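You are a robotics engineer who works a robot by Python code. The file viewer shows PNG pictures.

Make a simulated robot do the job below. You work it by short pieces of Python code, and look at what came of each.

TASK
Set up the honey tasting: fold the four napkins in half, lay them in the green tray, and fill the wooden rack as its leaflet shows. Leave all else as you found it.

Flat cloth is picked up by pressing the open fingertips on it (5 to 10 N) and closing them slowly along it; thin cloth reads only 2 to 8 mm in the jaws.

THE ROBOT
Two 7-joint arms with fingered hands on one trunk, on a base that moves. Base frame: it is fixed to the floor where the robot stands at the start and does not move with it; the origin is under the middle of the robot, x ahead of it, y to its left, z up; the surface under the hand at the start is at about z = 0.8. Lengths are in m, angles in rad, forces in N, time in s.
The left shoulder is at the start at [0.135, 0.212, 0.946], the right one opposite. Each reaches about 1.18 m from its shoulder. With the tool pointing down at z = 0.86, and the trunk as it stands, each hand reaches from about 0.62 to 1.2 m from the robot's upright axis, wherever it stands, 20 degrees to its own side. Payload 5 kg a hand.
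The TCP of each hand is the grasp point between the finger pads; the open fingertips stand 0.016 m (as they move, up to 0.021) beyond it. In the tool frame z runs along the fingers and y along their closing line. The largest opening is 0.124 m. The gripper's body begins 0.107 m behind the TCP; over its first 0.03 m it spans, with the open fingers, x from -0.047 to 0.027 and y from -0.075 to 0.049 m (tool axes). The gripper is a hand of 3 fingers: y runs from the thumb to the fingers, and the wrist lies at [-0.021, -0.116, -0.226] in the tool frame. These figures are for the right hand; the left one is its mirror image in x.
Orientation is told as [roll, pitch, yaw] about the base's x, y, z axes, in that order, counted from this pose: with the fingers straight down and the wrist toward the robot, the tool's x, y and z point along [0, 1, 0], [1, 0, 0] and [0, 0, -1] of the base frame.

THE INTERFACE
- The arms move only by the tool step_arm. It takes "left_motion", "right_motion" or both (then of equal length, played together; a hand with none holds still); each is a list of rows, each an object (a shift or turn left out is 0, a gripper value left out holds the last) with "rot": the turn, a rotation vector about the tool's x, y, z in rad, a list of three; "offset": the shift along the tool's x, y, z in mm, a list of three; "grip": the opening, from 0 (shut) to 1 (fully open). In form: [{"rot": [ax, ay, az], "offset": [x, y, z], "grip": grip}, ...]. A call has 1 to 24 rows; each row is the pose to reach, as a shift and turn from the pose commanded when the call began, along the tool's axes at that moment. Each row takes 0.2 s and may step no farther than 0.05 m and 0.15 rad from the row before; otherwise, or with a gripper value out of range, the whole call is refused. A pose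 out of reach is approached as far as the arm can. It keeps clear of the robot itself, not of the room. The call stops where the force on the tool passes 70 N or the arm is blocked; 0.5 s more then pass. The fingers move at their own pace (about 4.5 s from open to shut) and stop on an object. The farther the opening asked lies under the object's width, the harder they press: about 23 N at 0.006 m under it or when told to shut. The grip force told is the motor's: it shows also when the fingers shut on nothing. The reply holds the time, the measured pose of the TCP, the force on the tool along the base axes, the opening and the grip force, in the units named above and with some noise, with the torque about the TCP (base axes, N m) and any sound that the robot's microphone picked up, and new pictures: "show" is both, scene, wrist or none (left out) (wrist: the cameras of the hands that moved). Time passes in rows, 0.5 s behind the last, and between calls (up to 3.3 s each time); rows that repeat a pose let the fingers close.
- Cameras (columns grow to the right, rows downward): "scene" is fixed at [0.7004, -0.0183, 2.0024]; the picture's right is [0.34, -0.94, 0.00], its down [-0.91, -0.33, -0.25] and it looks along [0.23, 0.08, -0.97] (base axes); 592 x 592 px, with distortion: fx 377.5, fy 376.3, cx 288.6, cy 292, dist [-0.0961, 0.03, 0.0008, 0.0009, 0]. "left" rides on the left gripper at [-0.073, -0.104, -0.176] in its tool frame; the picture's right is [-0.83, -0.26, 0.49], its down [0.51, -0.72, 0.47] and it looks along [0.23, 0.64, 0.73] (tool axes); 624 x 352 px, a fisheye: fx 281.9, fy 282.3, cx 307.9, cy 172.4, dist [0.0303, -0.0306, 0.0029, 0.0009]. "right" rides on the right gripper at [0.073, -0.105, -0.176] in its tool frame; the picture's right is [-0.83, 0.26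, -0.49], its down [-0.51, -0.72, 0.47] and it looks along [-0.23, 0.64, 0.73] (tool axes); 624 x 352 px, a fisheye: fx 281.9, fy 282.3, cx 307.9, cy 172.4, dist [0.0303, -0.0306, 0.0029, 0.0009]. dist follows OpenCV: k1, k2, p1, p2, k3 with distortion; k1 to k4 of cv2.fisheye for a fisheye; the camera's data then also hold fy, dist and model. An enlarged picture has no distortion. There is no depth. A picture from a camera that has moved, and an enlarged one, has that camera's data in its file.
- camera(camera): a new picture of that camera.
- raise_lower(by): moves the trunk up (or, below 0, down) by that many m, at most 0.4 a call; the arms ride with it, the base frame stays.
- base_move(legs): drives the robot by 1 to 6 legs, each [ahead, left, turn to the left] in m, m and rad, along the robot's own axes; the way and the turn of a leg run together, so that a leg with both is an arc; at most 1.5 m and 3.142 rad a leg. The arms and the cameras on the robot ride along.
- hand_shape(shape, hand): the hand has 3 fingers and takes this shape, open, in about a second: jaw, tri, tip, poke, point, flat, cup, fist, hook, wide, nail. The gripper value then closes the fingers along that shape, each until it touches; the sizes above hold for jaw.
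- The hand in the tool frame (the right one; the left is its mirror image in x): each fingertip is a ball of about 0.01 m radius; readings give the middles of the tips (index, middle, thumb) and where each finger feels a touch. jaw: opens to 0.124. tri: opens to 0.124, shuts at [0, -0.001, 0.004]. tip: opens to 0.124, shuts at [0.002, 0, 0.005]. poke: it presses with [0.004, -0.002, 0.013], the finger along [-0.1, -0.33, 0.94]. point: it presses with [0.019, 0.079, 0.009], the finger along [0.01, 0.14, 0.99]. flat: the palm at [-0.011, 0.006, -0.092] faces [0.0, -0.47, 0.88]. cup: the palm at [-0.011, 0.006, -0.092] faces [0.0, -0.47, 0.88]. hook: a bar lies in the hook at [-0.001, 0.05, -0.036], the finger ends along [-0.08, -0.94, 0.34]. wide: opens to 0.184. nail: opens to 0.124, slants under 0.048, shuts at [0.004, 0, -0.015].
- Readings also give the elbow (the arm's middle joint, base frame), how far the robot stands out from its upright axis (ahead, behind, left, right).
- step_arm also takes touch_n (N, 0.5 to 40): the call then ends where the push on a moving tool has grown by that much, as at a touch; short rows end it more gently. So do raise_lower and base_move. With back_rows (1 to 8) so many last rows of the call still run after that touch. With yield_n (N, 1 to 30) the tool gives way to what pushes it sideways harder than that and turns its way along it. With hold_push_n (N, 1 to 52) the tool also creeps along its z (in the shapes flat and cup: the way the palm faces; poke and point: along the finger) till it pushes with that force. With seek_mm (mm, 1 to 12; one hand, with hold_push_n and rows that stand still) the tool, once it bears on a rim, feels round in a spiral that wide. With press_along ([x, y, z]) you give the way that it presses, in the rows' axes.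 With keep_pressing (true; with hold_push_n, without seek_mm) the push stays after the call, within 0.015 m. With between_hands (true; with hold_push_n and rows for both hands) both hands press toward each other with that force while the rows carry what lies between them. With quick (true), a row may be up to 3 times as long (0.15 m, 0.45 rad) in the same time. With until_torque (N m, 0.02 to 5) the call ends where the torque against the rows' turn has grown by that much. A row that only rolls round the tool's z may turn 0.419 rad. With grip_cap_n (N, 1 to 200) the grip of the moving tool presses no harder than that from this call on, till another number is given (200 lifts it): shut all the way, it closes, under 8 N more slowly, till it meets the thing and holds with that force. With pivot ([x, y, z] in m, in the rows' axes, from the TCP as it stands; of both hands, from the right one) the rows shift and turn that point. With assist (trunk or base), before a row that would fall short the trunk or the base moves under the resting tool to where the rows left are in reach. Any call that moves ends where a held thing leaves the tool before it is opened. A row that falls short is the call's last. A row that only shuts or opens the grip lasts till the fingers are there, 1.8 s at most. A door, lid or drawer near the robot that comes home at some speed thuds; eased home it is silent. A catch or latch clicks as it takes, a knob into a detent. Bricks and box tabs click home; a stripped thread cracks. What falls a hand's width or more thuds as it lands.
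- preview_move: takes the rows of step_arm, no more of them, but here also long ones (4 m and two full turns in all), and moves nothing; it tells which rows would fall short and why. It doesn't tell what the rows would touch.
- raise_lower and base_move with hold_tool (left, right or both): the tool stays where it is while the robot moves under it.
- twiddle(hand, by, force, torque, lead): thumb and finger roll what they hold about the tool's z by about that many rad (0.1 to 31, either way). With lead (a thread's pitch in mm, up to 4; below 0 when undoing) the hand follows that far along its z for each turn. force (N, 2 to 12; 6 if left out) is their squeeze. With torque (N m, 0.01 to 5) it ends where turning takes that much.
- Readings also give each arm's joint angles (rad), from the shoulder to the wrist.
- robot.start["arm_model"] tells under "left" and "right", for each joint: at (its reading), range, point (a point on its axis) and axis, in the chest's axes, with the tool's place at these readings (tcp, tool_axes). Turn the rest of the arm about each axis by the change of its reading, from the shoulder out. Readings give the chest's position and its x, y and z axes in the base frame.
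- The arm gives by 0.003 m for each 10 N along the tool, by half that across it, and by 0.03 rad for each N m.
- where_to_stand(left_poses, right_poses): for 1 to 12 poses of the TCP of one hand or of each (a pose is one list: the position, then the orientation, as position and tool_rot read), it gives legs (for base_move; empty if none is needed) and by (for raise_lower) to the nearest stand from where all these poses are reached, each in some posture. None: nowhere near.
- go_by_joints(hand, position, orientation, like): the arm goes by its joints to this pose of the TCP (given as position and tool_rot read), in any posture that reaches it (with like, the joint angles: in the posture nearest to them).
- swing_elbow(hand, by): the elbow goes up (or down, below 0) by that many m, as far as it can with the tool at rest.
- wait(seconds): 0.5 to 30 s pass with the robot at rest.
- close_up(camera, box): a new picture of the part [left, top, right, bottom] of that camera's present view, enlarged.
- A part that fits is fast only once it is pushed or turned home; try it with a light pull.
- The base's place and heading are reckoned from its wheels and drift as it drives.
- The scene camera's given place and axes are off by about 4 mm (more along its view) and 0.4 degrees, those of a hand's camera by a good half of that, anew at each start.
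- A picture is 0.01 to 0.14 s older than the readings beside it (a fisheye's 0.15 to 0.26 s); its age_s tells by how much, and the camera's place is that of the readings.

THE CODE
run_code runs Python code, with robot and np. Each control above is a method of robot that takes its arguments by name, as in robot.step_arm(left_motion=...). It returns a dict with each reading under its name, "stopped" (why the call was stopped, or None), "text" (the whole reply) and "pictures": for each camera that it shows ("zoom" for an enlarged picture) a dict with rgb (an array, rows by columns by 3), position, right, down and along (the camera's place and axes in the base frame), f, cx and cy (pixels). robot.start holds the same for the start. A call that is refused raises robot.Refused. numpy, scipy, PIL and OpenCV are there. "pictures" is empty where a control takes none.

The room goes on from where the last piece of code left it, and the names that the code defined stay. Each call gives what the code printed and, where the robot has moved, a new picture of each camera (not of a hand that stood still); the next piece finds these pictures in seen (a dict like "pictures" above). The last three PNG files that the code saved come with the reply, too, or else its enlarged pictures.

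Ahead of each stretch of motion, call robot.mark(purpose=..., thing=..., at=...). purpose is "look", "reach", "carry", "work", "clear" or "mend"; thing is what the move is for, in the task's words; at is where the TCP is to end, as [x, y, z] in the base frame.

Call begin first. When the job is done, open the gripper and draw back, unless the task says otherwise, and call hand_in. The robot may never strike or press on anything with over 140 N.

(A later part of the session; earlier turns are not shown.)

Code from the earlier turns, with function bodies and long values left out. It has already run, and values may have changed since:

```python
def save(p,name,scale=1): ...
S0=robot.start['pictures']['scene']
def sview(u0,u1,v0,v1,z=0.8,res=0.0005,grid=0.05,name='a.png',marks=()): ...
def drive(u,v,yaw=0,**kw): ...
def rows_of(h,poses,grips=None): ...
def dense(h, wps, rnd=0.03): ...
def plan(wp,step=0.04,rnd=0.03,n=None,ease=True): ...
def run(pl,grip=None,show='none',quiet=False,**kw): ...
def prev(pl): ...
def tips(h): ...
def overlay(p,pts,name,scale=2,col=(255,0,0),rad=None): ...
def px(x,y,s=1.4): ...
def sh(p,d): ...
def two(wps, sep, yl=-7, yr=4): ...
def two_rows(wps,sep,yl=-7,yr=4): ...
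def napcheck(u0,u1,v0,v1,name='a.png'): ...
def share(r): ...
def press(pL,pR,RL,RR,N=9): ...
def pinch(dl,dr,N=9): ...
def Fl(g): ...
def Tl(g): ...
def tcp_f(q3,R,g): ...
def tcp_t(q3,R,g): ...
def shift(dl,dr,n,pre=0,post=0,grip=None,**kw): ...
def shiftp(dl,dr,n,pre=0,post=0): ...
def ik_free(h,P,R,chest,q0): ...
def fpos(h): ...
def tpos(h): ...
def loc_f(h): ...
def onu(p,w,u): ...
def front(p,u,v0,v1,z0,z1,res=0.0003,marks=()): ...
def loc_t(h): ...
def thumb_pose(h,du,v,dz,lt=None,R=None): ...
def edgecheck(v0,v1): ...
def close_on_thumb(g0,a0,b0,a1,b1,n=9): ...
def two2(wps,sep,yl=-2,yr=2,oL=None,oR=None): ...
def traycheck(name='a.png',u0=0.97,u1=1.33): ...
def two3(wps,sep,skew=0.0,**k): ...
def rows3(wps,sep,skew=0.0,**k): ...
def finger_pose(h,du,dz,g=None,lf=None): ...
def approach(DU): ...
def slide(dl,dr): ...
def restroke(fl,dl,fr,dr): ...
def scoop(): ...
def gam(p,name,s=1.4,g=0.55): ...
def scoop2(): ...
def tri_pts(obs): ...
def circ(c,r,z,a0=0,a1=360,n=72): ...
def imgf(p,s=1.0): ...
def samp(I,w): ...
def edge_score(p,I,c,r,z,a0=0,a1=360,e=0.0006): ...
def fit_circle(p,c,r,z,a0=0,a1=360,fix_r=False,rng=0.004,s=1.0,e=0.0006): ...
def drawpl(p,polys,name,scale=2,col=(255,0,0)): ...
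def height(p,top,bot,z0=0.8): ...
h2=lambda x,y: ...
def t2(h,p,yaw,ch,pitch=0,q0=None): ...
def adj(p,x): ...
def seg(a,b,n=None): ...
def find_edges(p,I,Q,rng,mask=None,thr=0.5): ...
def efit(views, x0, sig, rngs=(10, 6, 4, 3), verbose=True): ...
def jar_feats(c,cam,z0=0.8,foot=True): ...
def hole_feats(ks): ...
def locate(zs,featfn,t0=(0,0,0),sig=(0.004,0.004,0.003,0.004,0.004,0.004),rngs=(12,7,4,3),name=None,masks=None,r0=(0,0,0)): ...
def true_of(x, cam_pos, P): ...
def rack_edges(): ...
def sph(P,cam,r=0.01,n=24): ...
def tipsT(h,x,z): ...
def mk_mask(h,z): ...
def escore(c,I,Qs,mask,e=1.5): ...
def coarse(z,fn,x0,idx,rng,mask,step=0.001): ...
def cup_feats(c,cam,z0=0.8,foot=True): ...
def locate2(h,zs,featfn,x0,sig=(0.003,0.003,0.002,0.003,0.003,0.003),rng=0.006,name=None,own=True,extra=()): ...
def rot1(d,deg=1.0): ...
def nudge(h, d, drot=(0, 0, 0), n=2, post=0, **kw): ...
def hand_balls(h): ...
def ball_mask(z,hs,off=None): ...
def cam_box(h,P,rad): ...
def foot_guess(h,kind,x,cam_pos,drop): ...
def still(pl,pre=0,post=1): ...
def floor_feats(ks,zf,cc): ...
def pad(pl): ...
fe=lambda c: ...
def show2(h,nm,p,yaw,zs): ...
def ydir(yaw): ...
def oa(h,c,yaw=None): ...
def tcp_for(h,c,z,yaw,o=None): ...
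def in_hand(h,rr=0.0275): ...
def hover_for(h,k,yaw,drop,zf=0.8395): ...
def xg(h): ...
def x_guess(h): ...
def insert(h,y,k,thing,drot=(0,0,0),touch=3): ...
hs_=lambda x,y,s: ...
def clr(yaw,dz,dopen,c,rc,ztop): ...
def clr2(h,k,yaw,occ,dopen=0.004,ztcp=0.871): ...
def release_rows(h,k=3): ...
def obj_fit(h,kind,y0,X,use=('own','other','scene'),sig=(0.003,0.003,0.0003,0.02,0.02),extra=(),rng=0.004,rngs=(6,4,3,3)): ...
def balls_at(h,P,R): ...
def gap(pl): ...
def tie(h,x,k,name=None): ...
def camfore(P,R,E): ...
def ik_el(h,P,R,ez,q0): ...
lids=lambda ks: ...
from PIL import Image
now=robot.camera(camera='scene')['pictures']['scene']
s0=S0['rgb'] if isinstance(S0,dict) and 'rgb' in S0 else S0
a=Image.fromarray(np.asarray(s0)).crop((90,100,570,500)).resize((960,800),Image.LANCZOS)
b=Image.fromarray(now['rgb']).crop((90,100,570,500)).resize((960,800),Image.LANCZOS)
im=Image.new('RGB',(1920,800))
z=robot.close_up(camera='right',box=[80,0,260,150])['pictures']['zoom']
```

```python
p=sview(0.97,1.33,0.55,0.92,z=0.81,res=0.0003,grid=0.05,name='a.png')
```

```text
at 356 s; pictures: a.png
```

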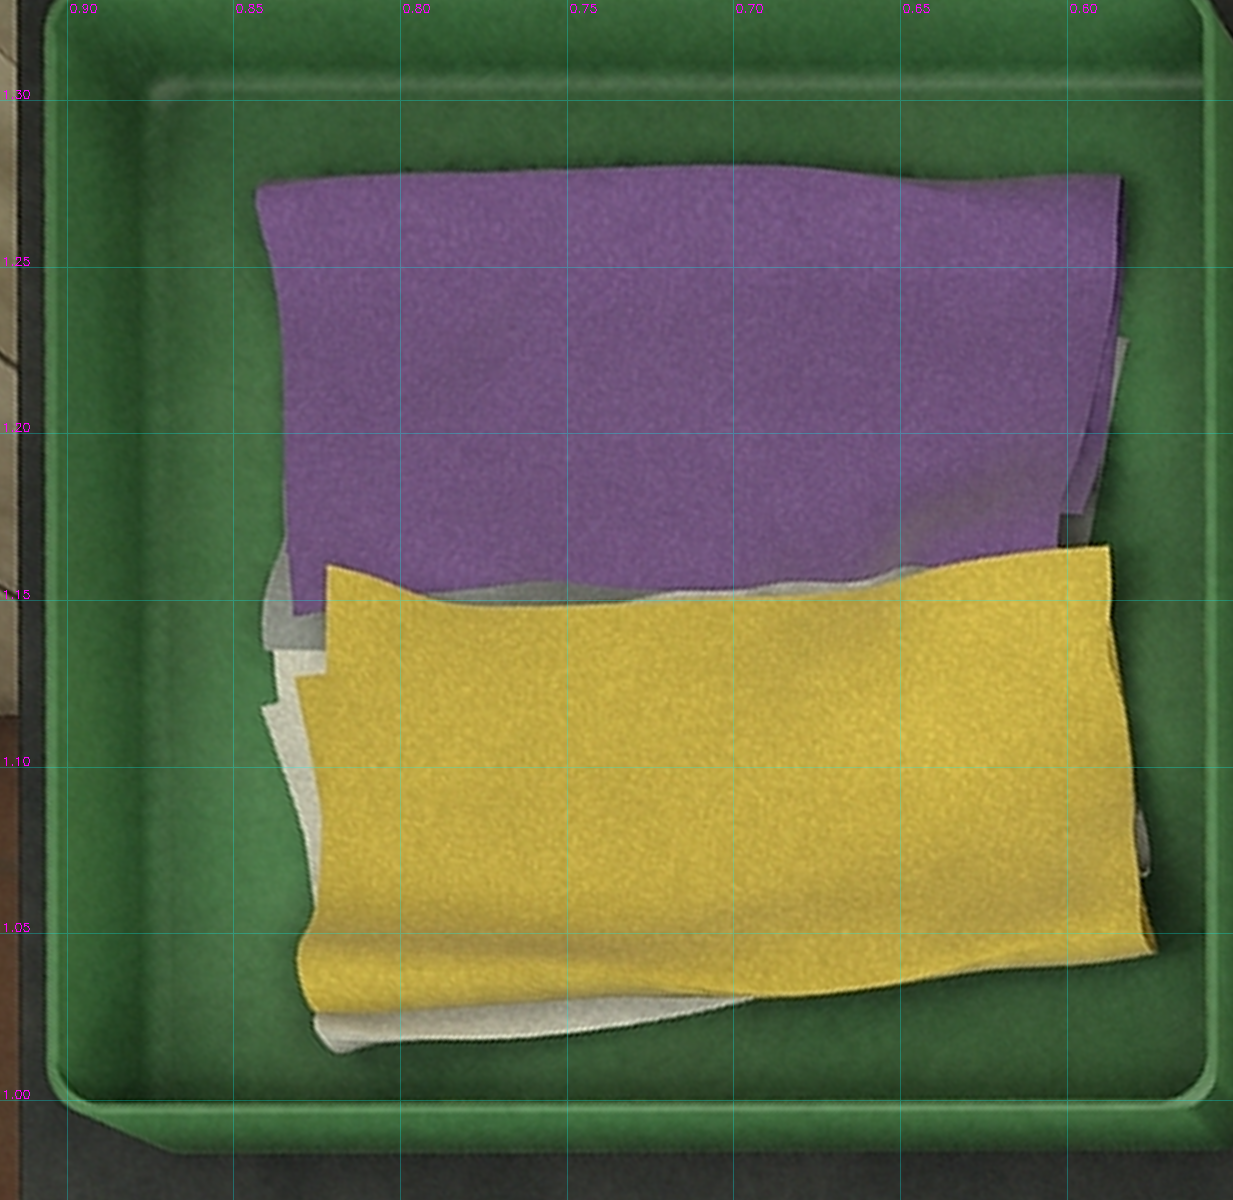

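Request:
hand_in()

```text
Handed in.
```

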